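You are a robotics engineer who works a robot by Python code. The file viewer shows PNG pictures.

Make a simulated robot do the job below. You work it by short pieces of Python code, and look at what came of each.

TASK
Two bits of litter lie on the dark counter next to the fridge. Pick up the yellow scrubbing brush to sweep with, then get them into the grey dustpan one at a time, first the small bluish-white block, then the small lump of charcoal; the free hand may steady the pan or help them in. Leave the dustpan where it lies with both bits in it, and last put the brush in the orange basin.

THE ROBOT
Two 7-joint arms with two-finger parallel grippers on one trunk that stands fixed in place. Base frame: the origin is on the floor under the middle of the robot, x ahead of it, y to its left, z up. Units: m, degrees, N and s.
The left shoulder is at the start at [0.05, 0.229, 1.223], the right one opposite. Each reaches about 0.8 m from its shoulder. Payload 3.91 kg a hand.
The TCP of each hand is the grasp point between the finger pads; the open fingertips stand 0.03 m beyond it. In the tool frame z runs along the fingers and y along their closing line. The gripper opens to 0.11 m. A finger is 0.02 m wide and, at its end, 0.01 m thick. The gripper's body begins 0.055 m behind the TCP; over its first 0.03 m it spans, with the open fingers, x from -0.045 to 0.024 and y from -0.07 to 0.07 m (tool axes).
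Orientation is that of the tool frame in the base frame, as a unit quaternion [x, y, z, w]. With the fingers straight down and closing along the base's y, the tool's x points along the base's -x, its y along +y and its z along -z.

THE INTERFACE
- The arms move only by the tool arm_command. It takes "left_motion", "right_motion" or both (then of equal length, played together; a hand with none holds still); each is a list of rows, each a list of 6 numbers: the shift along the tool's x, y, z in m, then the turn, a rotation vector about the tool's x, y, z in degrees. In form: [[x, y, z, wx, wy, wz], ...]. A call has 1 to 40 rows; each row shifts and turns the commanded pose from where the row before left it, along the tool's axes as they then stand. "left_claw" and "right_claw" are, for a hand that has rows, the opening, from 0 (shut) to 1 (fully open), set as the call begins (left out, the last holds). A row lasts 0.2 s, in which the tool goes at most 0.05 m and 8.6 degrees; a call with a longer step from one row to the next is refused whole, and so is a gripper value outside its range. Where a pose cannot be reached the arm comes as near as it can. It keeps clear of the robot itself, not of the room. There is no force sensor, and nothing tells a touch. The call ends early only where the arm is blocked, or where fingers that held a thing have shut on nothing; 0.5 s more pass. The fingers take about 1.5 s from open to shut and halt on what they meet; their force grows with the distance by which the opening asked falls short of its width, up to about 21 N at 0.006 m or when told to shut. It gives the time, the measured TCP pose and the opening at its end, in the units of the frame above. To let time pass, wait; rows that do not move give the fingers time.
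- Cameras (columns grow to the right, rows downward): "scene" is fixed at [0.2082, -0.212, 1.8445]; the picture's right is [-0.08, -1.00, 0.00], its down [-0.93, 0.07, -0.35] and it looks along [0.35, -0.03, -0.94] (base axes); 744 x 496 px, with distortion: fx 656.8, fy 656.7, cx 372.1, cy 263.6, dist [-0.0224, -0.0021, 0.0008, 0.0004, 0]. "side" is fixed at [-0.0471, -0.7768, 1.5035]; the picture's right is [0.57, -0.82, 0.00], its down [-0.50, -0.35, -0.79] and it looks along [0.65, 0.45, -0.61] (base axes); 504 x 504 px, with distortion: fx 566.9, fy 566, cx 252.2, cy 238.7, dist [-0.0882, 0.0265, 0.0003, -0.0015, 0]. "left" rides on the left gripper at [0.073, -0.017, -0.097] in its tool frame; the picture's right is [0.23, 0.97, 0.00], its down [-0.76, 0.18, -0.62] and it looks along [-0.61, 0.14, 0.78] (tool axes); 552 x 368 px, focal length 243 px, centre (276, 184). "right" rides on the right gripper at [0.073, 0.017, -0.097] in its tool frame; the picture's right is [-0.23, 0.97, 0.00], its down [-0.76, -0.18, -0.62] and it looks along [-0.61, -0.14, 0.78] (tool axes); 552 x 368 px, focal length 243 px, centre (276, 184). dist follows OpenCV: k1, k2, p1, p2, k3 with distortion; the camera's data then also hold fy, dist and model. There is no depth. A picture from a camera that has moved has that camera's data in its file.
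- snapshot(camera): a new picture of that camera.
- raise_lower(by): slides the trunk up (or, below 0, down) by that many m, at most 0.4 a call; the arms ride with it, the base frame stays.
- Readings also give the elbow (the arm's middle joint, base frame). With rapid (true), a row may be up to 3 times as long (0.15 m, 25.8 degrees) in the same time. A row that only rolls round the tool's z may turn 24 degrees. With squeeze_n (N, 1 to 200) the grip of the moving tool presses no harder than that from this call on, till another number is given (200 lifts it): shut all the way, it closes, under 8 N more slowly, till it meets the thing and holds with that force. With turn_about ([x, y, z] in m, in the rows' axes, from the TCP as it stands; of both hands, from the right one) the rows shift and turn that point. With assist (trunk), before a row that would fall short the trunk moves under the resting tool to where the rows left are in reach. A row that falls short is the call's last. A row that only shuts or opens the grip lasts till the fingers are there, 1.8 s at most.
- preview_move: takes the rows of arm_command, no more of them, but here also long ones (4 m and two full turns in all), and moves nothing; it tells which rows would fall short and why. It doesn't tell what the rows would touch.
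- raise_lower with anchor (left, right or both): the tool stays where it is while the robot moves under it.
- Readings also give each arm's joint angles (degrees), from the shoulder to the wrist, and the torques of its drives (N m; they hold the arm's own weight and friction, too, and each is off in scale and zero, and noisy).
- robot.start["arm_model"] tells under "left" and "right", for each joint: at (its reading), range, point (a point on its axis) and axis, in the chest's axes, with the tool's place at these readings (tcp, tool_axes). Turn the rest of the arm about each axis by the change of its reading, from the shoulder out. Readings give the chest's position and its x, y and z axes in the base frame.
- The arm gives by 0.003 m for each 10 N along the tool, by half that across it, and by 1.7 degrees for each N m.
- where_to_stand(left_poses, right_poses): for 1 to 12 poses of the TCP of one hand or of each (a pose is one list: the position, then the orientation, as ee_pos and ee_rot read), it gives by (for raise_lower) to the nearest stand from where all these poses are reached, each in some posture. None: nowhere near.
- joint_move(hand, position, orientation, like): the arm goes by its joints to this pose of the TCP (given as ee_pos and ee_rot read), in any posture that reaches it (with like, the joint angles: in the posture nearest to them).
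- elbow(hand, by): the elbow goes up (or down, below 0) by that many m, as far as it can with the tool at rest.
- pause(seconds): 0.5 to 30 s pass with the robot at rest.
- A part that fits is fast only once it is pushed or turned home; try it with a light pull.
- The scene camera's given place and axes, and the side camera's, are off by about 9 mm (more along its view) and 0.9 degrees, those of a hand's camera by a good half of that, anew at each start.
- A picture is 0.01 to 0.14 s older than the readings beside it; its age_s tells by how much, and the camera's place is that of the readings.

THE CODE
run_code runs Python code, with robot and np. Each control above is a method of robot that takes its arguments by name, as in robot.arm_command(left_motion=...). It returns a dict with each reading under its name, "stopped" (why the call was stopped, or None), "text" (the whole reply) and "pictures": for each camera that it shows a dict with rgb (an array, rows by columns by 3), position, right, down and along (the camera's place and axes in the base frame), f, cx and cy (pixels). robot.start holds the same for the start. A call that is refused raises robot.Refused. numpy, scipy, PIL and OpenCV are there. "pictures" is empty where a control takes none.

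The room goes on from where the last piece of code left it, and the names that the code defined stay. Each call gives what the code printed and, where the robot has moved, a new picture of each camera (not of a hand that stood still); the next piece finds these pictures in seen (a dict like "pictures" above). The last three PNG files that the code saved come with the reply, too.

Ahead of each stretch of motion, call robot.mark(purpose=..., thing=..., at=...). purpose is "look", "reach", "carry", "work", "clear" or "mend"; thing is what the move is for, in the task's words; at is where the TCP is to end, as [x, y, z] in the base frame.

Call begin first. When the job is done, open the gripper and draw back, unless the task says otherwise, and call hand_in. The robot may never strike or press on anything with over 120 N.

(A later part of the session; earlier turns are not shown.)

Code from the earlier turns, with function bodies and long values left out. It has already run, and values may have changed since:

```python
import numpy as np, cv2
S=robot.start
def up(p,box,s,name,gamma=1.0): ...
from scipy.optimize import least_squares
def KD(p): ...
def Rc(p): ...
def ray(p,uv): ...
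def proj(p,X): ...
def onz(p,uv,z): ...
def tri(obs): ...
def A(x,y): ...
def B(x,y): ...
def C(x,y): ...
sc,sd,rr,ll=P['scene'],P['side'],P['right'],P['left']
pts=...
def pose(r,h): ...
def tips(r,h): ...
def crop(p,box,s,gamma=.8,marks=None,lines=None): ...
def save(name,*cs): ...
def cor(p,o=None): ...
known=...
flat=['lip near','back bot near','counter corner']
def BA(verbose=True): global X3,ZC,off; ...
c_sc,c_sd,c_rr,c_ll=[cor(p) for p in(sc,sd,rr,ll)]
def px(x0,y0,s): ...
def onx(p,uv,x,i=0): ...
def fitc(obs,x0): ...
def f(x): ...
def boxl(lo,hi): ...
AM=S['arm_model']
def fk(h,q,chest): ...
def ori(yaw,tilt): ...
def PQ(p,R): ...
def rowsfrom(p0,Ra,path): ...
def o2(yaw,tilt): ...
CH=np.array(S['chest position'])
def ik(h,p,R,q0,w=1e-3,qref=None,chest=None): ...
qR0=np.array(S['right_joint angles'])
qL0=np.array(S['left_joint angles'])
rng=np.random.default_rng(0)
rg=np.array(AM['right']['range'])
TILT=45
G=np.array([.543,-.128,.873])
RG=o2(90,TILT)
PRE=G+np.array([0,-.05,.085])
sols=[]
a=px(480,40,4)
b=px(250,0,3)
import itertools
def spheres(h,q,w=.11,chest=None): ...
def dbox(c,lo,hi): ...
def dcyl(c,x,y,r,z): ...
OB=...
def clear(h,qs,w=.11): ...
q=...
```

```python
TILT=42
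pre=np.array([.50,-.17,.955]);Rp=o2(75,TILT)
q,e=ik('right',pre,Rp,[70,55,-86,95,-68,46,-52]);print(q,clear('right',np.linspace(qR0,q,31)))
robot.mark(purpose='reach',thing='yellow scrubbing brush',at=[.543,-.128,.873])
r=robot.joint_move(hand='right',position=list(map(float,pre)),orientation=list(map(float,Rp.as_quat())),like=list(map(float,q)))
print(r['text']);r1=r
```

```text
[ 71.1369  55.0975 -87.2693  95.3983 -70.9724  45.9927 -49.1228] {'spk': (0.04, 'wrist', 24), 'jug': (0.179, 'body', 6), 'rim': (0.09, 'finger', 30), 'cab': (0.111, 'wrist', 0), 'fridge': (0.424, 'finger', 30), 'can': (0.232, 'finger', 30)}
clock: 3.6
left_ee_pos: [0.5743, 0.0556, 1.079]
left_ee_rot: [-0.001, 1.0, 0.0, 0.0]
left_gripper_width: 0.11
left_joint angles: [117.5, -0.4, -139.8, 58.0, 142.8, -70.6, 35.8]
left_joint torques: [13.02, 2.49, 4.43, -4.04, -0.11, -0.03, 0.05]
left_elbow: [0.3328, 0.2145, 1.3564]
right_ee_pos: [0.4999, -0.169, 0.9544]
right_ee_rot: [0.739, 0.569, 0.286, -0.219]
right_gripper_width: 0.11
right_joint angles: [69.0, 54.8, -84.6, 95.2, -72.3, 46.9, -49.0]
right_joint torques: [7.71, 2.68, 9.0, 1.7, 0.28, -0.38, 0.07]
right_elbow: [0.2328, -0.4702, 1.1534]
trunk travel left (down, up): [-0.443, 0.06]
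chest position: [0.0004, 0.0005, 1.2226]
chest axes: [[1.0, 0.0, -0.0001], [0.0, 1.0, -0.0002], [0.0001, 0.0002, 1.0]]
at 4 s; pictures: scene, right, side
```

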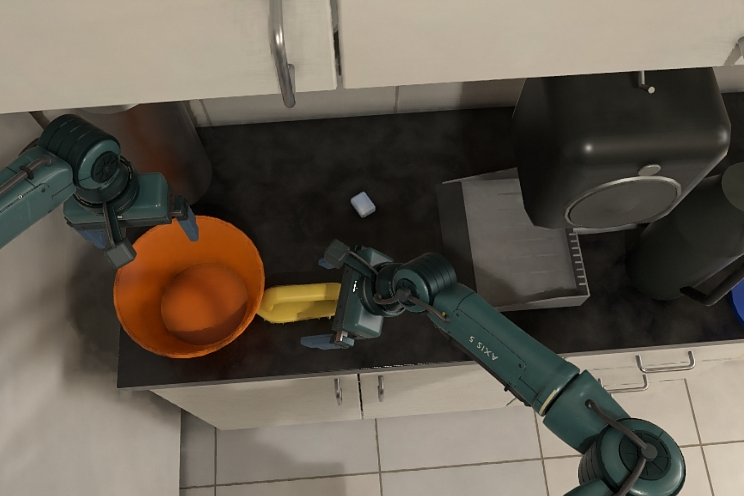

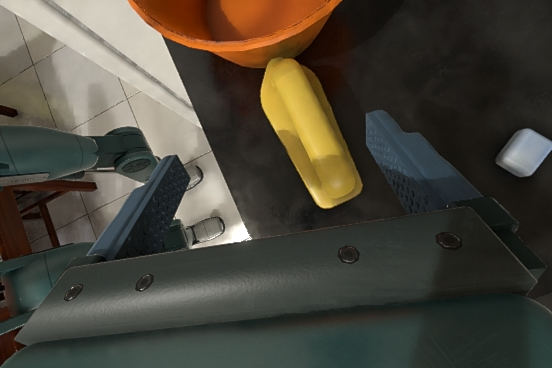

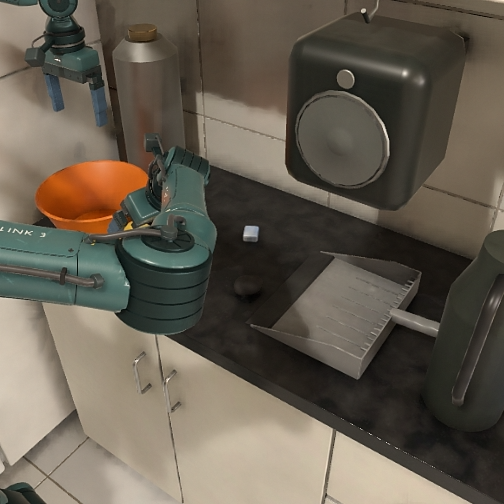

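```python
def grab():
    d={}
    for k,p in seen.items(): d[k]=dict(p);d[k]['name']=k
    return d
V1=grab()
h=cor(V1['right'])
plate=np.array([[.542,-.04],[.525,-.053],[.512,-.076],[.513,-.13],[.517,-.195],[.527,-.204],[.557,-.204],[.567,-.195],[.571,-.13],[.572,-.076],[.559,-.053],[.542,-.04]])
lines=[np.c_[plate,np.full(len(plate),.829)],np.array([[.543-.0135,-.08,.8706],[.543-.0135,-.175,.8706],[.543+.0135,-.175,.8706],[.543+.0135,-.08,.8706],[.543-.0135,-.08,.8706]]),
 np.array([[.56+.115*np.cos(t),.0406+.115*np.sin(t),.901] for t in np.linspace(3.3,6,30)])]
save('a.png',crop(h,(200,0,552,240),4,.8,lines=lines,marks=[X3['block']]))
TL1,_=tips(r1,'left')
save('b.png',crop(cor(V1['side']),(20,60,200,240),6,.8,marks=TL1))
save('c.png',crop(cor(V1['scene']),(400,150,620,330),6,.6))
```

```text
at 4 s; pictures: a.png, b.png, c.png
```

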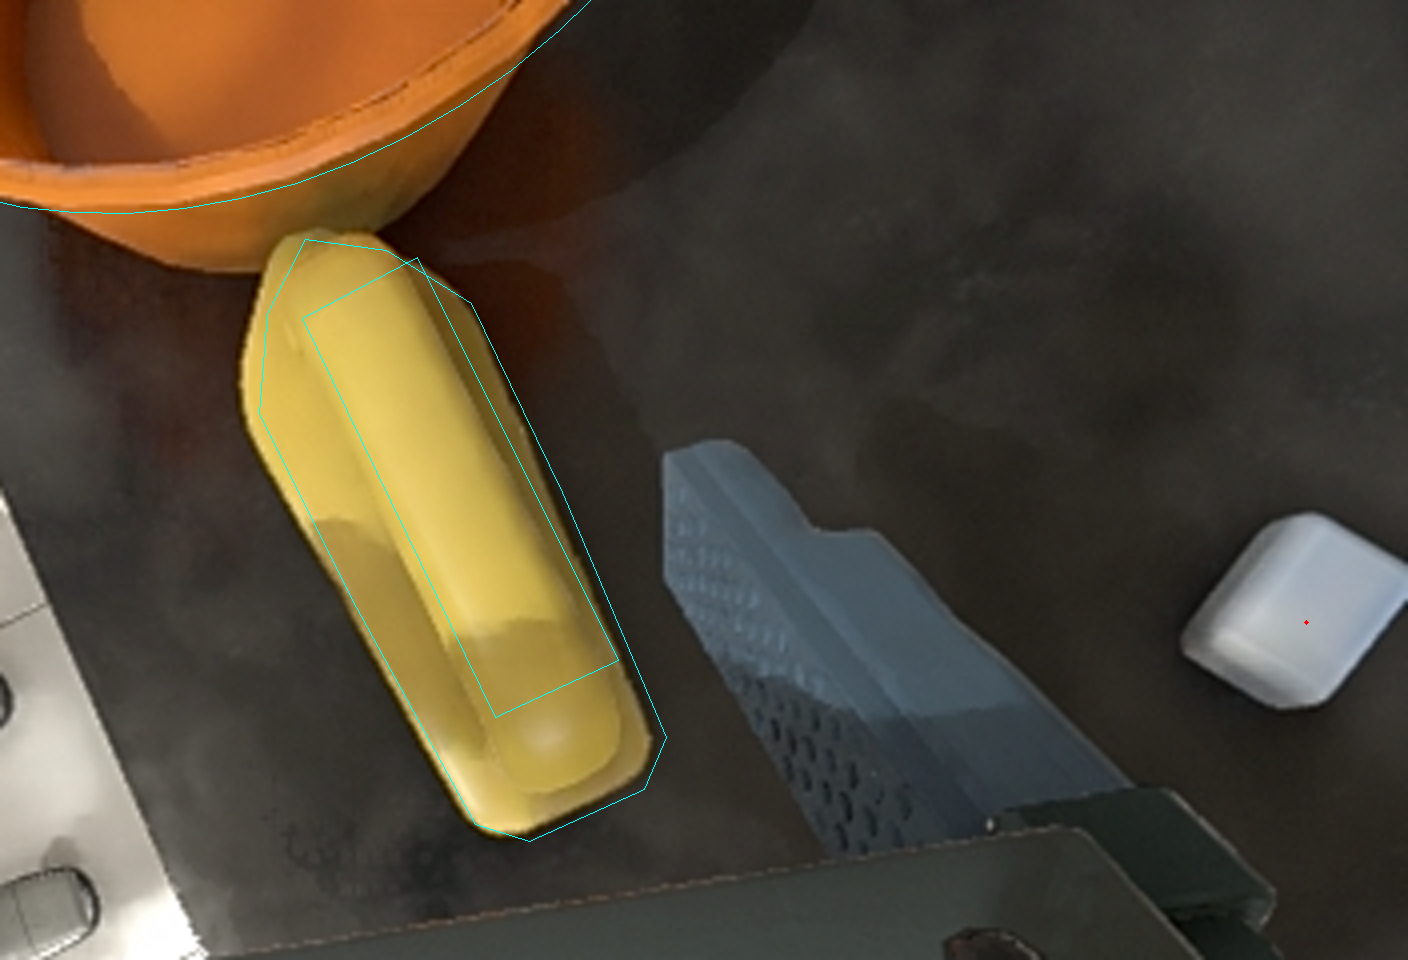

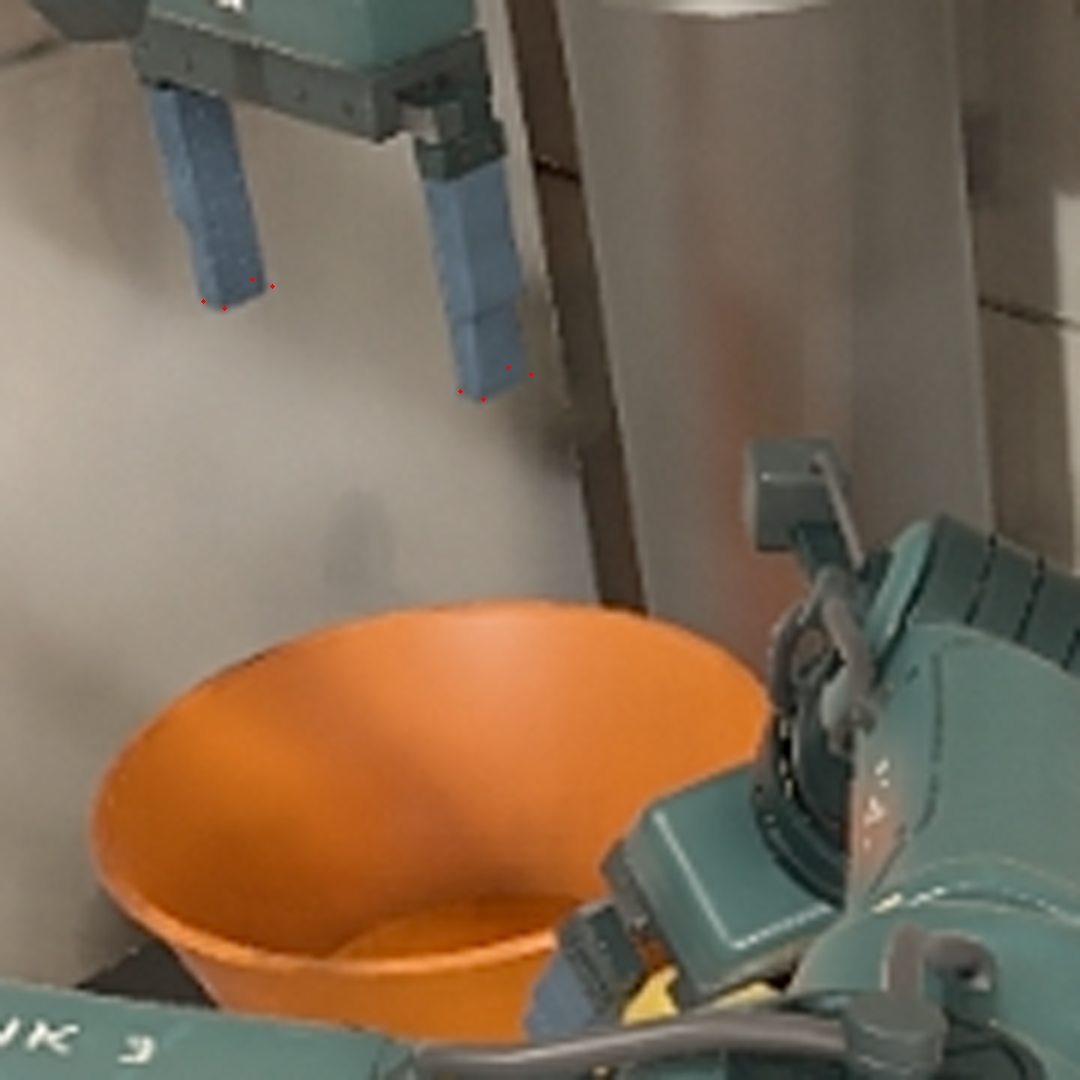

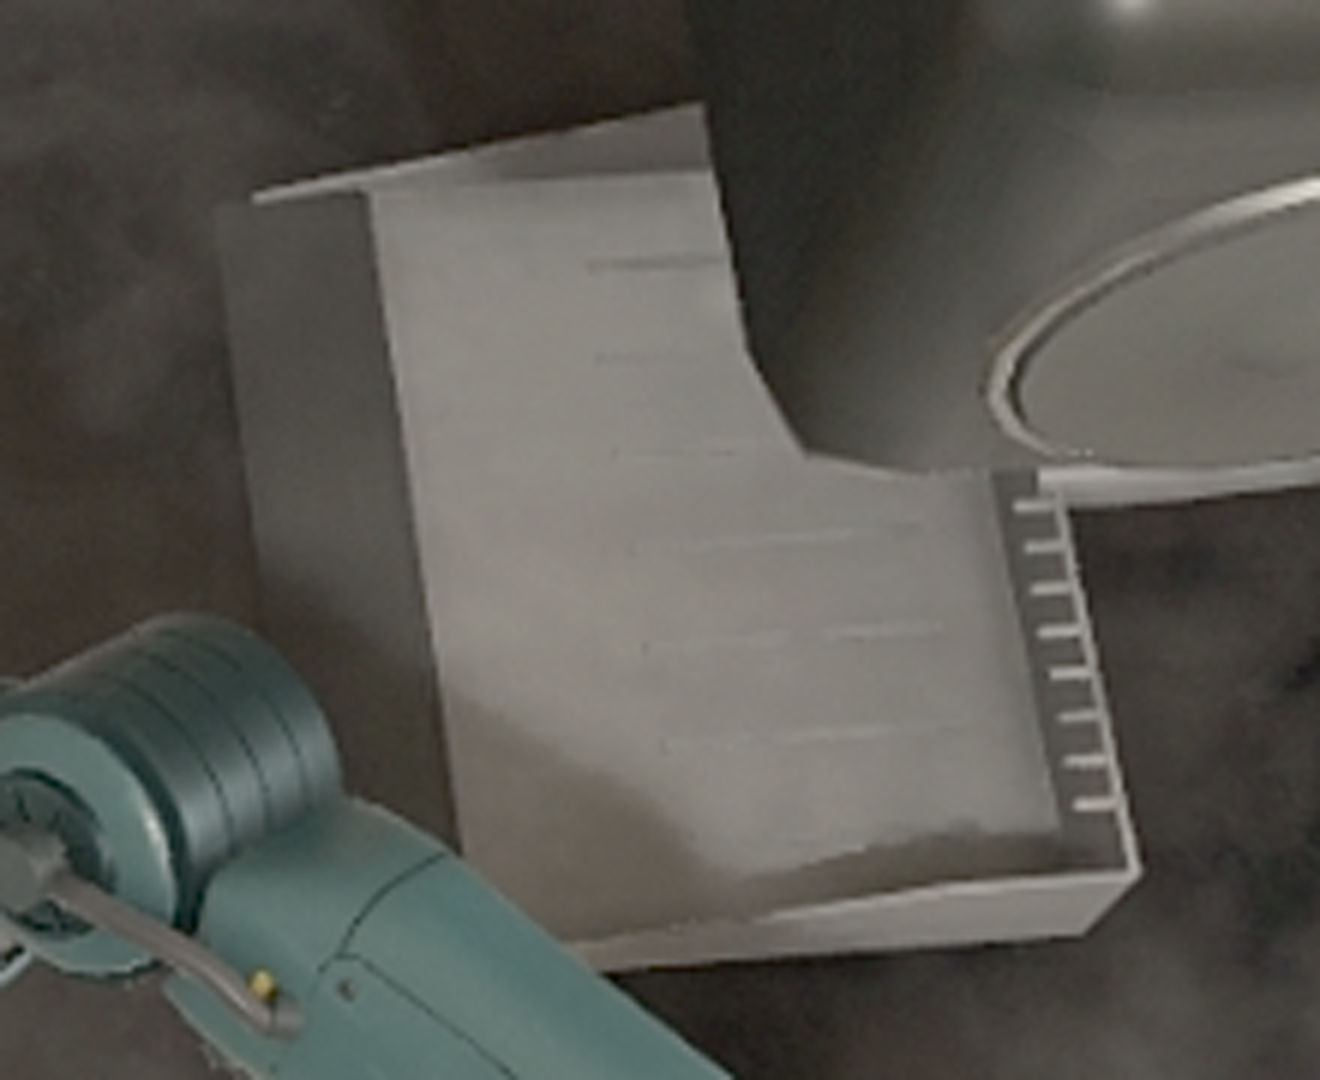

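```python
hh=px(200,0,4);bb=px(20,60,6);cc=px(400,150,6)
r1h=V1['right']
known+= [(sd,TL1[0],bb(223,312)),(sd,TL1[1],bb(268,290)),(sd,TL1[6],bb(481,403)),(sd,TL1[7],bb(528,378))]
pts['block']+= [(r1h,hh(1302,610))]
pts['back top near']+=[(sc,cc(1139,874))];pts['back bot near']+=[(sc,cc(1085,934))]
pts['lip far']=[(sc,cc(215,205)),(sd,B(864,243))];flat.append('lip far')
BA()
c_sc,c_sd,c_rr,c_ll=[cor(p) for p in(sc,sd,rr,ll)];h=cor(r1h)
a=px(245,270,11);b=px(110,210,11);c=px(405,65,9)
sil=[(c_sc,a(500,347)),(c_sc,a(700,338)),(c_sc,a(900,322)),(c_sc,a(700,150)),(c_sc,a(900,137)),
(c_sd,b(400,155)),(c_sd,b(600,248)),(c_sd,b(340,275)),(c_sd,b(560,378)),
(c_rr,c(650,492)),(c_rr,c(950,422)),(c_rr,c(650,662)),(c_rr,c(1000,585)),(h,hh(345,430)),(h,hh(420,600)),(h,hh(450,350)),(h,hh(520,495))]
def f(x):
    x0,z0,yaw,ra,rb=x
    u=np.array([np.cos(yaw),np.sin(yaw),0]);c0=np.array([x0,-0.14,z0]);r=[]
    for p,uv in sil:
        o,d=ray(p,uv)
        o2_=np.array([(o-c0)@u,(o-c0)[2]]);d2=np.array([d@u,d[2]]);n=np.array([-d2[1],d2[0]])/np.linalg.norm(d2)
        r.append(abs(o2_@n)-np.hypot(ra*n[0],rb*n[1]))
    return r
s=least_squares(f,[.54,.86,0,.012,.008]);print(s.x,np.degrees(s.x[2]),s.fun)
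print([onz(h,hh(*u),.829)[:2] for u in[(300,230),(265,265),(241,380),(340,590),(465,818),(510,835),(635,785),(652,740),(545,480),(475,310)]])
a2=px(90,180,5);b2=px(0,130,6);c2=px(0,0,3)
rim=[(c_sc,a2(*u)) for u in[(117,570),(170,760),(460,890),(720,815),(875,490),(800,285),(580,176),(300,240)]]+[(c_ll,c2(*u)) for u in[(452,90),(500,270),(650,420),(810,468),(1000,400),(1110,230),(1138,90)]]+[(c_sd,bb(*u)) for u in[(92,840),(200,690),(500,600),(720,655),(380,970)]]+[(h,hh(*u)) for u in[(30,208),(190,205),(350,155),(520,50)]]
print('rim',fitc(rim,[.55,.05,.9,.11]))
from scipy.interpolate import PchipInterpolator,CubicSpline
def smooth(W,n,ease=True,wr=.003):
    # W rows: x,y,z,yaw,tilt -> n poses along a smooth curve
    W=np.array(W,float);d=np.linalg.norm(np.diff(W*[1,1,1,wr,wr],axis=0),axis=1);t=np.r_[0,np.cumsum(d)]
    F=PchipInterpolator(t,W)
    v=np.minimum(1,np.minimum(np.arange(n)+.7,n-np.arange(n)-.3)/2.5) if ease else np.ones(n)
    return F(np.cumsum(v)/v.sum()*t[-1])
def topath(Wn): return [(w[:3],o2(w[3],w[4])) for w in Wn]
def simq(h,q,path):
    qs=[]
    for p,R in path:
        q,e=ik(h,p,R,q);qs.append(q)
        if e>2e-3: print('ik err',e)
    return qs
```

```text
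cost 14.523685791172813 ZC 0.7972599058540429 +- 0.002004303019238463
scene [ 0.0028 -0.0019  0.0065] [ 0.5217 -0.2618  0.1386]
side [-0.0057 -0.0027  0.0063] [0.2158 0.033  0.4184]
right [ 0.0013 -0.0007  0.0048] [-0.0829  0.489   0.2498]
left [ 0.0003  0.0013 -0.0008] [-0.2306  0.2061 -0.1179]
lip near [ 0.5119 -0.3644  0.7973] [array([ 0.1, -0.2]), array([0.1, 0.1]), array([ 0.1, -0.2])]
wall tip far [ 0.752  -0.3763  0.8016] [array([0.1, 0. ]), array([ 0.2, -0.2]), array([ 0.2, -0.2])]
wall tip near [ 0.5109 -0.3767  0.7999] [array([0. , 0.4]), array([ 0.6, -0.2]), array([ 0.3, -0.1])]
lip back far [ 0.7523 -0.4096  0.801 ] [array([ 0.4, -0. ]), array([0.1, 0.2]), array([0.7, 0. ])]
back top near [ 0.5105 -0.5794  0.8446] [array([ 0.3, -0.1]), array([-0.3,  0.2]), array([-0.6,  0.3])]
back bot near [ 0.51   -0.5799  0.7971] [array([-0.3, -0. ]), array([-0.3, -0.3]), array([ 0.1, -0.5])]
coal [ 0.5826 -0.3194  0.8081] [array([-0.1, -0. ]), array([-0.3,  0.1]), array([-0.2,  0.3])]
block [ 0.7193 -0.2324  0.8064] [array([-0.5,  0.2]), array([0.1, 0.1]), array([0.1, 0.2]), array([0.1, 0.4])]
handle root [ 0.6286 -0.5772  0.8447] [array([-0.1,  0.2]), array([0. , 0.2])]
counter corner [0.4333 0.1817 0.7975] [array([-0. , -0.2]), array([-0.1,  0.3])]
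lip far [ 0.7538 -0.3656  0.7972] [array([ 0.2, -0.1]), array([-0.2, -0. ])]
[('side', array([ 0.3, -0.1])), ('side', array([0.3, 0. ])), ('side', array([-0.5, -0. ])), ('side', array([-0.5,  0. ])), ('side', array([-0.3,  0. ])), ('scene', array([0.4, 0. ])), ('scene', array([ 0.4, -0.1])), ('scene', array([-0.4, -0.1])), ('scene', array([-0.3, -0. ])), ('scene', array([0.4, 0.1])), ('right', array([-0.6, -0.5])), ('right', array([-0.2,  0.5])), ('right', array([-0.2, -0.5])), ('right', array([0.9, 0.2])), ('left', array([ 0. , -0.3])), ('left', array([-0.1,  0.2])), ('left', array([ 0.2, -0.3])), ('left', array([-0.2,  0.3])), ('side', array([-0.2, -0.1])), ('side', array([ 0.4, -0.1])), ('side', array([ 0. , -0.3])), ('side', array([ 0.3, -0.2]))]
[0.5412 0.8746 0.0111 0.0132 0.0091] 0.6333519124062468 [-0.002  -0.0008 -0.0006  0.0015  0.0009 -0.0003 -0.0012  0.0002  0.0009
 -0.0004  0.0006  0.001  -0.0001  0.0003  0.002  -0.0005 -0.0014]
[array([ 0.5423, -0.0375]), array([ 0.5303, -0.0414]), array([ 0.5118, -0.0661]), array([ 0.5117, -0.1277]), array([ 0.5154, -0.193 ]), array([ 0.5235, -0.2013]), array([ 0.5556, -0.2027]), array([ 0.5639, -0.1946]), array([ 0.569 , -0.1257]), array([ 0.5725, -0.0785])]
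rim (array([0.5611, 0.0412, 0.9006, 0.1148]), np.float64(0.0035426606726329524))
at 4 s; pictures: none, as the robot has not moved
```

```python
cur=np.array([.50,-.17,.955,75,TILT]);last=r1
def plan(W,n,ease=True,w=.03):
    Wn=smooth([cur]+list(W),n,ease);return planW(Wn,w)
def planW(Wn,w=.03):
    path=topath(Wn)
    rows=rowsfrom(cur[:3],o2(cur[3],cur[4]),path)
    qs=simq('right',np.array(last['right_joint angles']),path)
    M=np.array(rows)
    print('max step',np.linalg.norm(M[:,:3],axis=1).max(),np.linalg.norm(M[:,3:],axis=1).max(),'q end',np.round(qs[-1],1),'min j4',min(q[3] for q in qs))
    print(clear('right',qs,w))
    pv=robot.preview_move(right_motion=rows);print(pv['text'])
    return Wn,rows,('short' not in pv['text'] or 'none' in pv['text'].lower())
def go(Wn,rows,**k):
    global cur,last
    last=robot.arm_command(right_motion=rows,**k);cur=np.array(Wn[-1])
    p,R=pose(last,'right')
    print('stopped',last['stopped'],'t',last['clock'],'pos',p,'err',p-cur[:3],np.degrees((R*o2(cur[3],cur[4]).inv()).as_rotvec()),'w',last['right_gripper_width'])
    print('q',last['right_joint angles'],'tq',last['right_joint torques'],'elbow',last['right_elbow'],'chest',last['chest position'])
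GR=[.541,-.127,.873,89.5,TILT]
Wn,rows,ok=plan([[.536,-.143,.922,87,TILT],GR],8,w=.07)
if ok: go(Wn,rows,right_claw=.6)
```

```text
max step 0.019713997365151958 3.980060889391722 q end [ 62.8  35.1 -82.3  66.3 -64.7  56.3 -76.2] min j4 66.29233280392465
{'spk': (0.074, 'fore', 2), 'jug': (0.265, 'elbow', 0), 'rim': (0.035, 'finger', 5), 'cab': (0.198, 'wrist', 1), 'fridge': (0.396, 'finger', 7), 'can': (0.176, 'finger', 7)}
every row is in reach
stopped None t 5.7 pos [ 0.5408 -0.1268  0.874 ] err [-0.0002  0.0002  0.001 ] [-0.1571  0.1283 -0.0586] w 0.0657
q [62.6, 34.9, -81.9, 66.1, -65.1, 56.7, -76.0] tq [9.37, 1.82, 7.24, 2.82, 0.55, -0.24, 0.08] elbow [0.2872, -0.3893, 1.1031] chest [0.0003, 0.0004, 1.2226]
at 6 s; pictures: scene, right, side
```

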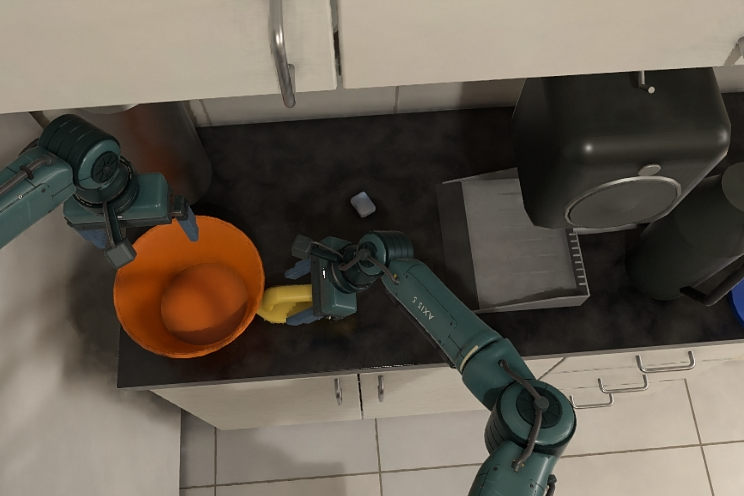

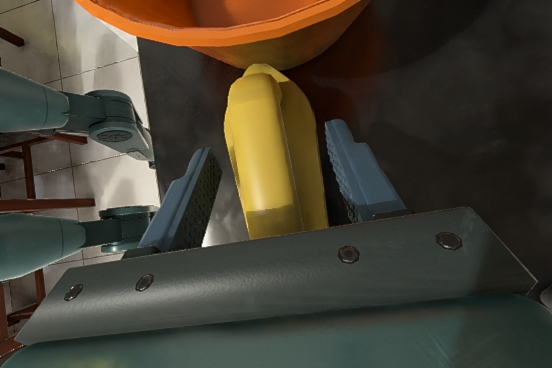

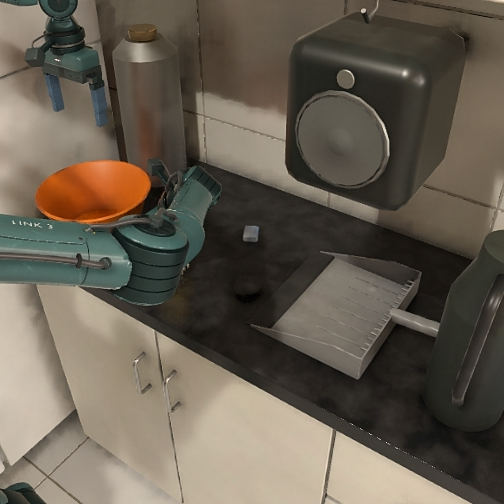

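```python
V2=grab();r2=last
go([cur],[[0,0,0,0,0,0]],right_claw=0)
r3=last
p3=robot.snapshot(camera='right')['pictures']['right'];p3['name']='right'
save('a.png',crop(cor(V2['right']),(180,40,380,250),3,.8,marks=[pose(r2,'right')[0]]),crop(cor(p3),(180,40,380,250),3,.8,marks=[pose(r3,'right')[0]]))
```

```text
stopped None t 6.6 pos [ 0.5405 -0.1269  0.8738] err [-0.0005  0.0001  0.0008] [-0.0811  0.2036 -0.0294] w 0.0256
q [62.6, 34.9, -81.9, 66.1, -65.1, 56.7, -76.0] tq [9.39, 1.56, 7.74, 2.39, 0.64, -0.2, 0.05] elbow [0.2872, -0.3893, 1.1031] chest [0.0003, 0.0004, 1.2226]
at 7 s; pictures: scene, right, side, a.png
```

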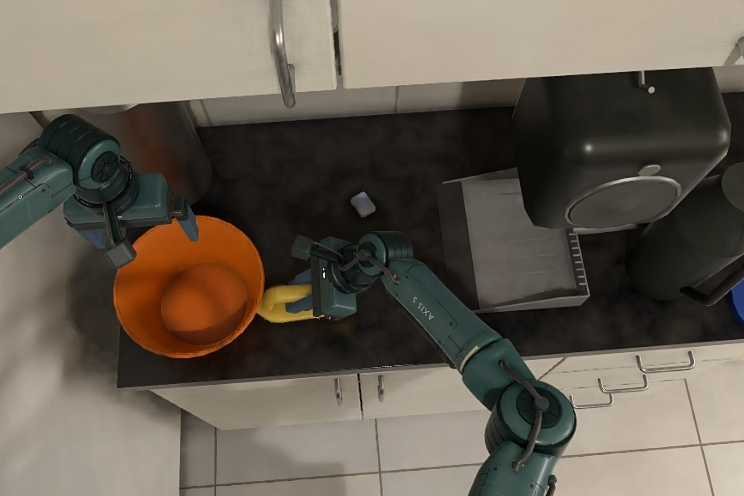

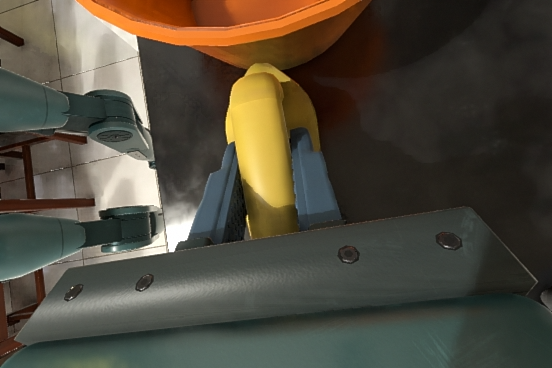

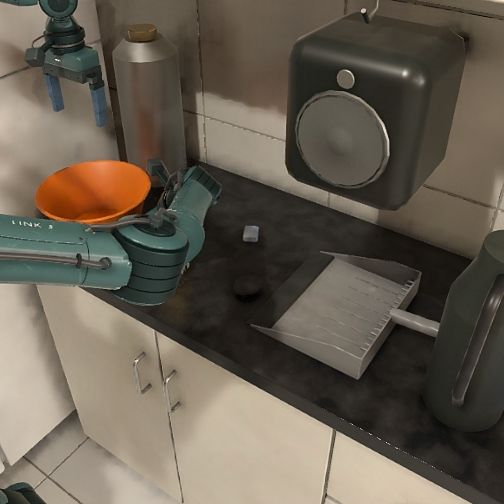

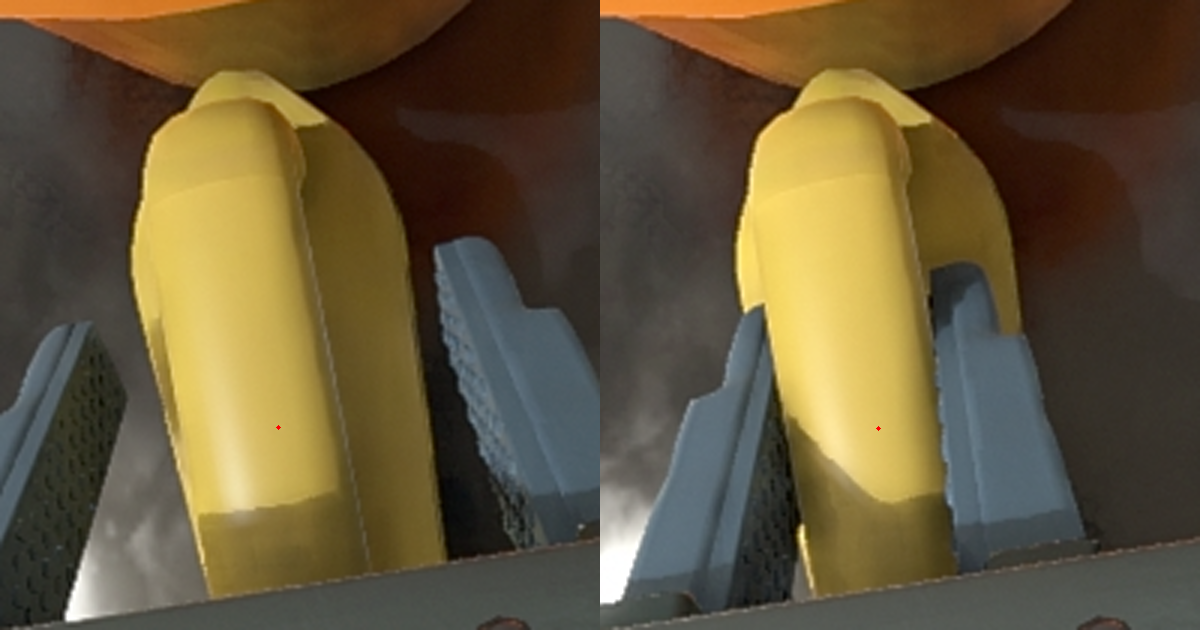

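```python
ST=[.727,-.165,.876,-10,TILT]
Wn,rows,ok=plan([[.550,-.153,.887,85,TILT],[.63,-.16,.899,42,TILT],[.708,-.158,.890,-2,TILT],ST],18)
if ok:
    robot.mark(purpose='carry',thing='yellow scrubbing brush, to behind the small bluish-white block',at=ST[:3])
    go(Wn,rows)
```

```text
max step 0.017053260771275162 7.482198274675056 q end [  69.2    8.6  -88.7   34.3 -137.    42.6   58.1] min j4 34.296471869525405
{'spk': (0.08, 'fore', 3), 'jug': (0.28, 'elbow', 5), 'rim': (0.028, 'body', 13), 'cab': (0.226, 'fore', 15), 'fridge': (0.371, 'body', 17), 'can': (0.09, 'body', 17)}
every row is in reach
stopped None t 10.6 pos [ 0.7261 -0.1637  0.8751] err [-0.0009  0.0013 -0.0009] [ 0.1573 -0.0145 -0.0173] w 0.0255
q [70.9, 8.2, -95.3, 33.9, -132.2, 40.9, 60.1] tq [12.47, -1.23, 4.68, 0.54, -0.82, -0.33, 0.07] elbow [0.3401, -0.253, 1.1214] chest [-0.001, 0.0015, 1.2236]
at 11 s; pictures: scene, right, side
```

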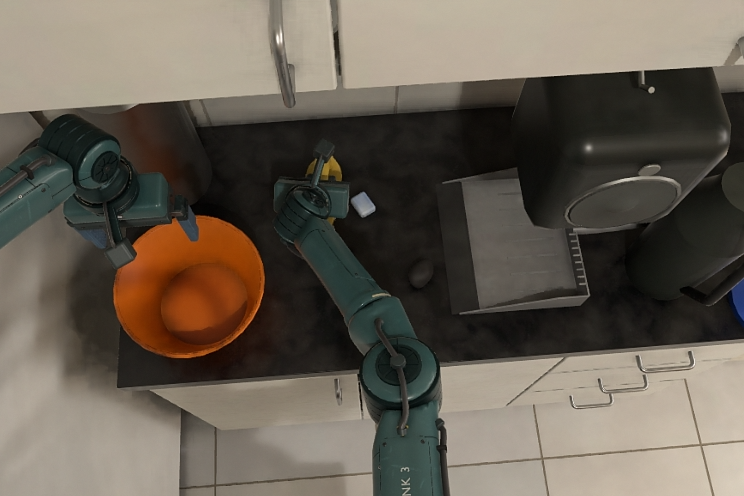

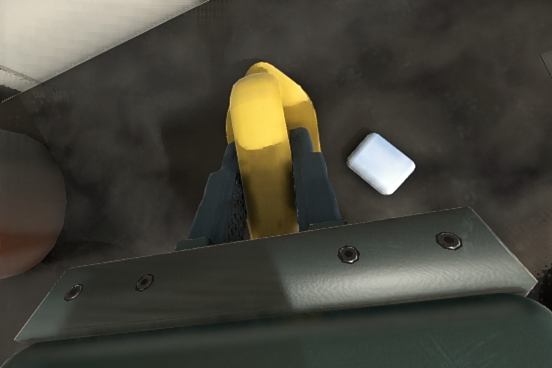

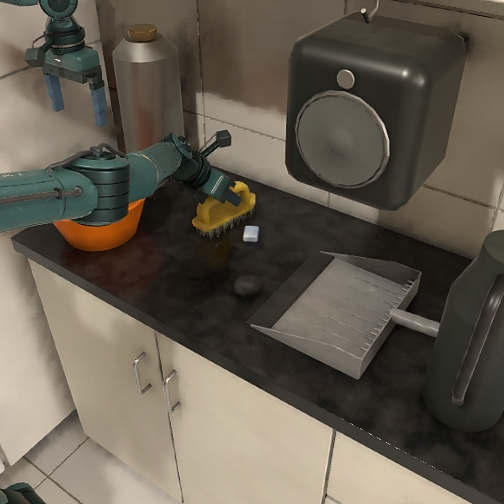

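```python
V4=grab();r4=last
half=np.array([[.089,0],[.085,.011],[.060,.030],[.048,.031],[0,.029],[-.067,.024],[-.076,.016]])
BR=np.vstack([half,half[::-1]*[1,-1]])
def foot(w,dense=False):
    B_=BR
    if dense: B_=np.vstack([np.linspace(a,b,12) for a,b in zip(BR[:-1],BR[1:])])
    c,s=np.cos(np.radians(w[3])),np.sin(np.radians(w[3]))
    return B_@np.array([[c,s],[-s,c]])+w[:2]
def brl(w): 
    F=foot(w);return [np.c_[F,np.full(len(F),w[2]-.045)],np.c_[F,np.full(len(F),w[2]-.0765)]]
save('a.png',crop(cor(V4['side']),(180,170,280,260),7,.6),crop(cor(V4['side']),(180,170,280,260),7,.6,lines=brl(cur)))
save('b.png',crop(cor(p3),(200,40,380,250),3,.8),crop(cor(V4['right']),(200,40,440,250),3,.8,lines=brl(cur)))
print('block',onz(cor(V4['right']),(381,163),.806))
A4=px(230,160,4)
cc_=px(395,255,10)
COAL=np.array([onz(c_sc,cc_(*u),.809)[:2] for u in[(135,200),(170,100),(230,50),(300,35),(360,80),(383,170),(350,250),(290,312),(230,335),(160,290)]]);print(COAL)
th=np.linspace(0,2*np.pi,60)
CO=np.vstack([np.linspace(a,b,6) for a,b in zip(COAL,np.roll(COAL,1,0))])
WALL=np.c_[np.full(60,.750),np.linspace(-.376,-.58,60)];WALLN=np.c_[np.full(60,.513),np.linspace(-.376,-.58,60)]
from scipy.spatial.distance import cdist
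W=[[.712,-.215,.8762,-10,TILT],[.695,-.27,.8762,-5,TILT],[.692,-.31,.8765,7,TILT],[.680,-.342,.878,15,TILT],[.662,-.372,.8805,14,TILT],[.648,-.402,.881,8,TILT],[.644,-.432,.881,2,TILT]]
Wn=smooth([cur]+W,24)
for w in Wn:
    F=foot(w,True);print(np.round(w,3),'coal',cdist(F,CO).min().round(3),'wall',cdist(F,WALL).min().round(3))
_=planW(Wn)
```

```text
block [ 0.7169 -0.2338  0.806 ]
[[ 0.5817 -0.2989]
 [ 0.599  -0.3065]
 [ 0.6072 -0.3174]
 [ 0.6089 -0.3295]
 [ 0.6    -0.3387]
 [ 0.5837 -0.3407]
 [ 0.57   -0.3337]
 [ 0.56   -0.3226]
 [ 0.5568 -0.3122]
 [ 0.5655 -0.3015]]
[  0.726  -0.169   0.876 -10.     42.   ] coal 0.138 wall 0.169
[  0.723  -0.178   0.876 -10.     42.   ] coal 0.128 wall 0.159
[  0.719  -0.192   0.876 -10.     42.   ] coal 0.114 wall 0.145
[  0.715  -0.206   0.876 -10.     42.   ] coal 0.1 wall 0.131
[ 0.711 -0.22   0.876 -9.952 42.   ] coal 0.086 wall 0.117
[ 0.706 -0.233  0.876 -9.291 42.   ] coal 0.071 wall 0.104
[ 0.701 -0.247  0.876 -8.034 42.   ] coal 0.055 wall 0.091
[ 0.697 -0.26   0.876 -6.411 42.   ] coal 0.041 wall 0.079
[ 0.695 -0.272  0.876 -4.615 42.   ] coal 0.03 wall 0.069
[ 0.694 -0.283  0.876 -1.886 42.   ] coal 0.021 wall 0.06
[ 0.693 -0.294  0.876  1.644 42.   ] coal 0.012 wall 0.053
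[ 0.693 -0.304  0.876  5.255 42.   ] coal 0.01 wall 0.046
[ 0.691 -0.315  0.877  8.482 42.   ] coal 0.007 wall 0.038
[ 0.687 -0.326  0.877 12.082 42.   ] coal 0.002 wall 0.031
[ 0.682 -0.337  0.878 14.659 42.   ] coal 0.003 wall 0.025
[ 0.677 -0.349  0.879 14.937 42.   ] coal 0.007 wall 0.016
[ 0.669 -0.361  0.88  14.551 42.   ] coal 0.014 wall 0.013
[ 0.661 -0.373  0.881 13.915 42.   ] coal 0.023 wall 0.011
[ 0.655 -0.385  0.881 12.081 42.   ] coal 0.031 wall 0.009
[ 0.65  -0.396  0.881  9.332 42.   ] coal 0.039 wall 0.013
[ 0.647 -0.408  0.881  6.838 42.   ] coal 0.048 wall 0.015
[ 0.645 -0.42   0.881  4.401 42.   ] coal 0.058 wall 0.016
[ 0.644 -0.428  0.881  2.706 42.   ] coal 0.066 wall 0.017
[ 0.644 -0.432  0.881  2.    42.   ] coal 0.068 wall 0.017
max step 0.014806523944055034 3.6105259938440324 q end [  67.8   51.7  -91.8   59.8 -103.4   25.    15.1] min j4 35.588410185445476
{'spk': (0.027, 'fore', 16), 'jug': (0.163, 'body', 23), 'rim': (0.034, 'body', 0), 'cab': (0.222, 'elbow', 0), 'fridge': (0.375, 'body', 0), 'can': (0.094, 'body', 0)}
every row is in reach
at 11 s; pictures: scene, side, a.png, b.png
```

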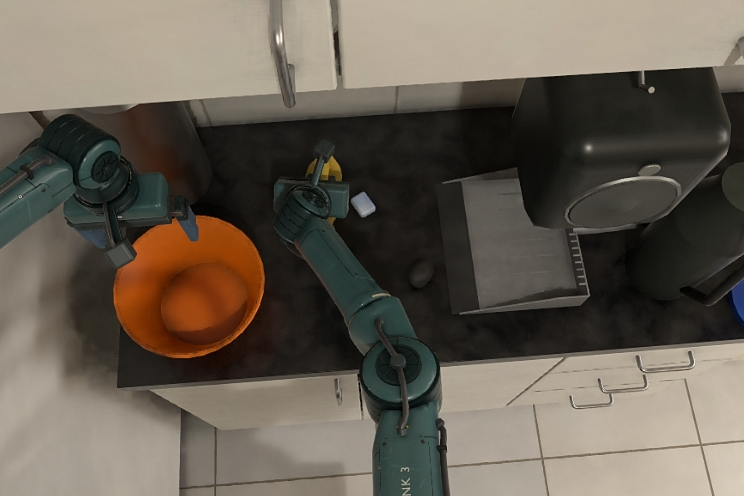

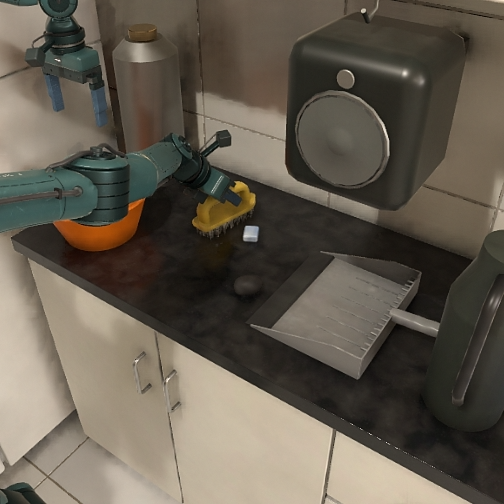

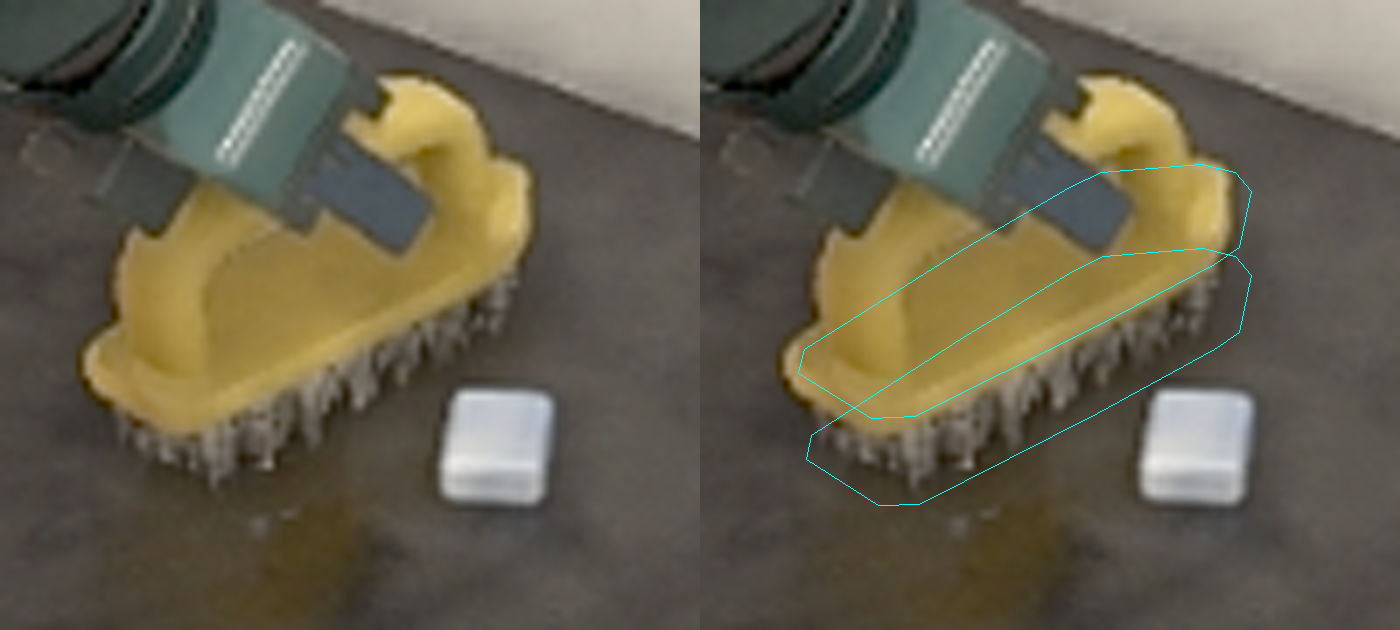

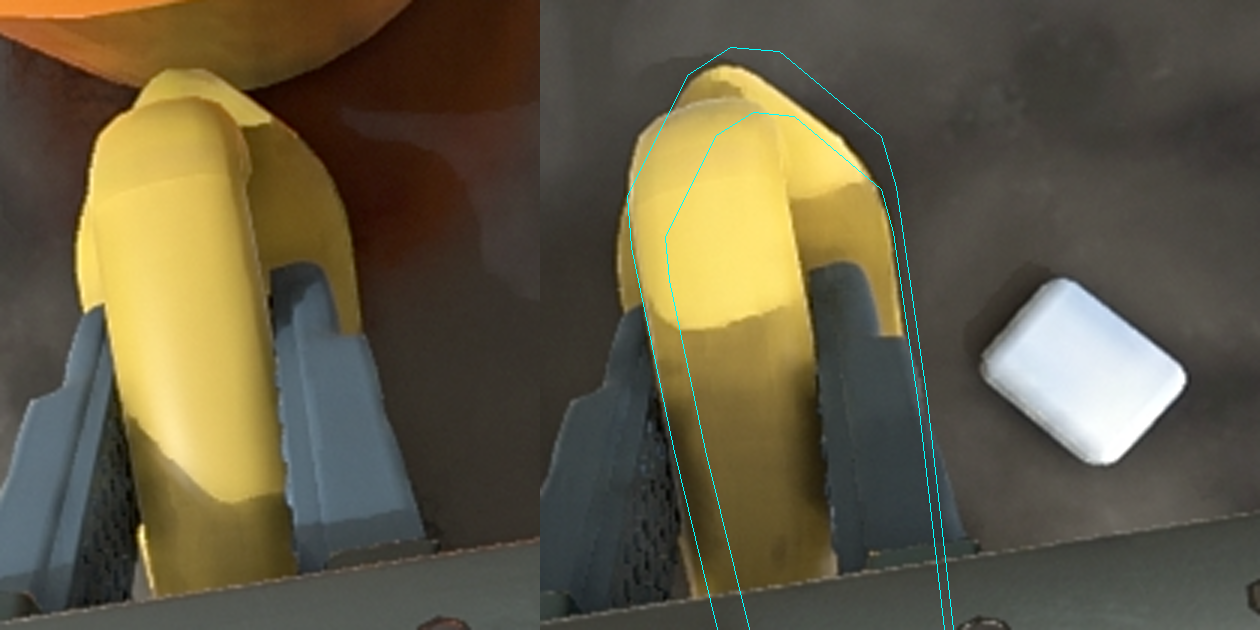

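```python
half=np.array([[.084,0],[.080,.009],[.055,.027],[.043,.030],[0,.029],[-.071,.024],[-.080,.016]])
BR=np.vstack([half,half[::-1]*[1,-1]])
W=[[.724,-.19,.8762,-10,TILT],[.707,-.245,.8762,-9,TILT],[.699,-.295,.8762,1,TILT]]
Wn=smooth([cur]+W,11)
for w in Wn[-4:]:
    F=foot(w,True);print(np.round(w,3),'coal',cdist(F,CO).min().round(3),'wall',cdist(F,WALL).min().round(3))
Wn,rows,ok=planW(Wn)
if ok:
    robot.mark(purpose='work',thing='sweep the small bluish-white block into the grey dustpan',at=[.650,-.435,.881])
    go(Wn,rows)
```

```text
[ 0.702 -0.269  0.876 -5.896 42.   ] coal 0.036 wall 0.073
[ 0.7   -0.283  0.876 -2.641 42.   ] coal 0.023 wall 0.062
[ 0.699 -0.291  0.876 -0.092 42.   ] coal 0.016 wall 0.055
[ 0.699 -0.295  0.876  1.    42.   ] coal 0.013 wall 0.052
max step 0.016245150572576268 3.25497791599843 q end [  71.4   32.7  -96.4   52.6 -120.4   30.2   39.7] min j4 35.06059260906389
{'spk': (0.065, 'fore', 10), 'jug': (0.298, 'elbow', 10), 'rim': (0.035, 'body', 0), 'cab': (0.221, 'elbow', 0), 'fridge': (0.376, 'body', 0), 'can': (0.095, 'body', 0)}
every row is in reach
stopped None t 13.1 pos [ 0.6982 -0.2946  0.8762] err [-0.0008  0.0004  0.    ] [ 0.181   0.0582 -0.1941] w 0.0255
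q [70.7, 32.7, -95.3, 52.6, -121.3, 30.3, 40.0] tq [11.38, 1.09, 7.52, 0.59, -0.38, -0.67, 0.04] elbow [0.3047, -0.3807, 1.1297] chest [-0.0011, 0.0012, 1.2236]
at 13 s; pictures: scene, right, side
```

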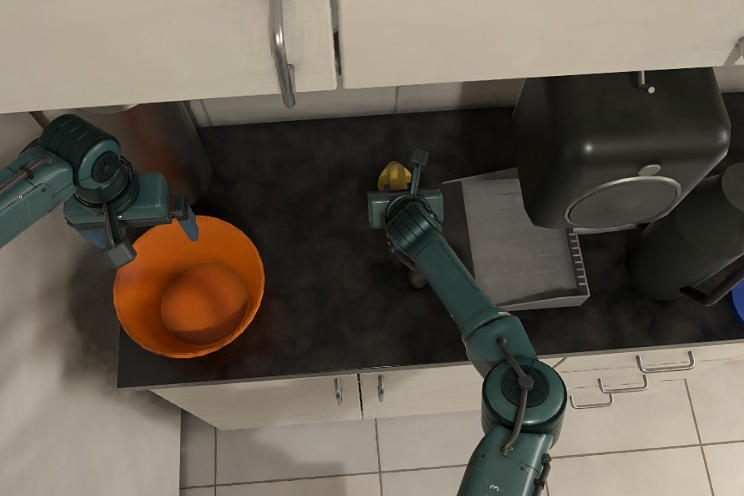

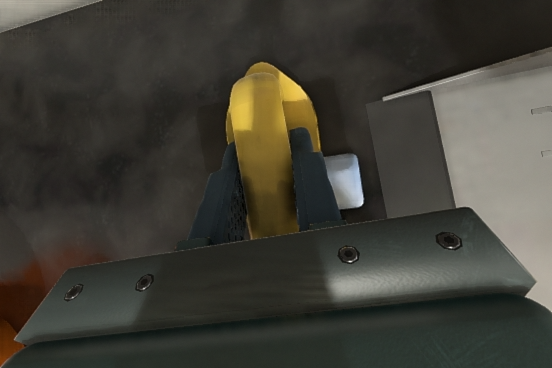

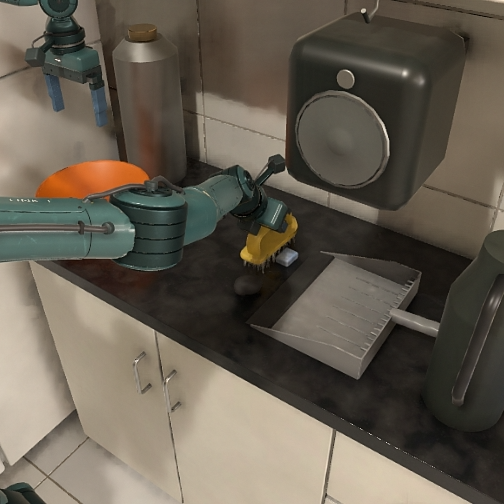

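```python
V5=grab();r5=last;h=cor(V5['right'])
print('block front',onz(h,(357,155),.806),onz(h,(364,205),.806))
print('lip',onz(h,(366,103),.7975),'wall tip',tri([(h,(383,98))]+[(cor(p),uv) for p,uv in pts['wall tip far']]),'lip back',tri([(h,(431,91))]+[(cor(p),uv) for p,uv in pts['lip back far']]))
save('a.png',crop(cor(V5['side']),(220,200,360,340),8,.6,lines=brl(cur)[:1]))
save('b.png',crop(h,(280,50,552,240),5,.8))
W=[[.697,-.318,.8768,9,TILT],[.687,-.345,.8785,15,TILT],[.667,-.373,.8805,14,TILT],[.653,-.403,.881,7,TILT],[.649,-.438,.881,0,TILT]]
Wn=smooth([cur]+W,15)
for w in Wn:
    F=foot(w,True);print(np.round(w,3),'coal',cdist(F,CO).min().round(3),'wall',cdist(F,WALL).min().round(3))
Wn,rows,ok=planW(Wn)
```

```text
block front [ 0.7132 -0.3486  0.806 ] [ 0.6759 -0.347   0.806 ]
lip [ 0.7533 -0.3642  0.7975] wall tip (array([ 0.7528, -0.3762,  0.801 ]), [array([0.4, 0.5]), array([-0.1, -0.2]), array([ 0.3, -0.1]), array([ 0.2, -0.2])]) lip back (array([ 0.7514, -0.4098,  0.8017]), [array([ 0.2, -0.9]), array([0.6, 0.2]), array([-0. ,  0.2]), array([0.6, 0. ])])
[ 0.699 -0.298  0.876  2.06  42.   ] coal 0.012 wall 0.051
[ 0.699 -0.304  0.876  4.52  42.   ] coal 0.012 wall 0.046
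[ 0.698 -0.314  0.877  7.804 42.   ] coal 0.01 wall 0.039
[ 0.696 -0.324  0.877 10.891 42.   ] coal 0.006 wall 0.031
[ 0.691 -0.336  0.878 13.932 42.   ] coal 0.006 wall 0.024
[ 0.686 -0.347  0.879 14.993 42.   ] coal 0.01 wall 0.017
[ 0.678 -0.359  0.88  14.73  42.   ] coal 0.015 wall 0.013
[ 0.669 -0.37   0.88  14.181 42.   ] coal 0.022 wall 0.012
[ 0.662 -0.381  0.881 12.878 42.   ] coal 0.03 wall 0.009
[ 0.657 -0.392  0.881 10.072 42.   ] coal 0.036 wall 0.011
[ 0.653 -0.402  0.881  7.126 42.   ] coal 0.044 wall 0.014
[ 0.651 -0.414  0.881  4.68  42.   ] coal 0.053 wall 0.015
[ 0.65  -0.426  0.881  2.274 42.   ] coal 0.063 wall 0.017
[ 0.649 -0.434  0.881  0.659 42.   ] coal 0.07 wall 0.017
[ 0.649 -0.438  0.881 -0.    42.   ] coal 0.073 wall 0.017
max step 0.014412179247951054 3.284238001796974 q end [  66.5   50.6  -89.    57.8 -105.3   26.2   16.3] min j4 48.294371914955384
{'spk': (0.026, 'fore', 6), 'jug': (0.161, 'body', 14), 'rim': (0.157, 'body', 0), 'cab': (0.233, 'fore', 0), 'fridge': (0.466, 'upper', 14), 'can': (0.232, 'body', 0)}
every row is in reach
at 13 s; pictures: scene, side, a.png, b.png
```

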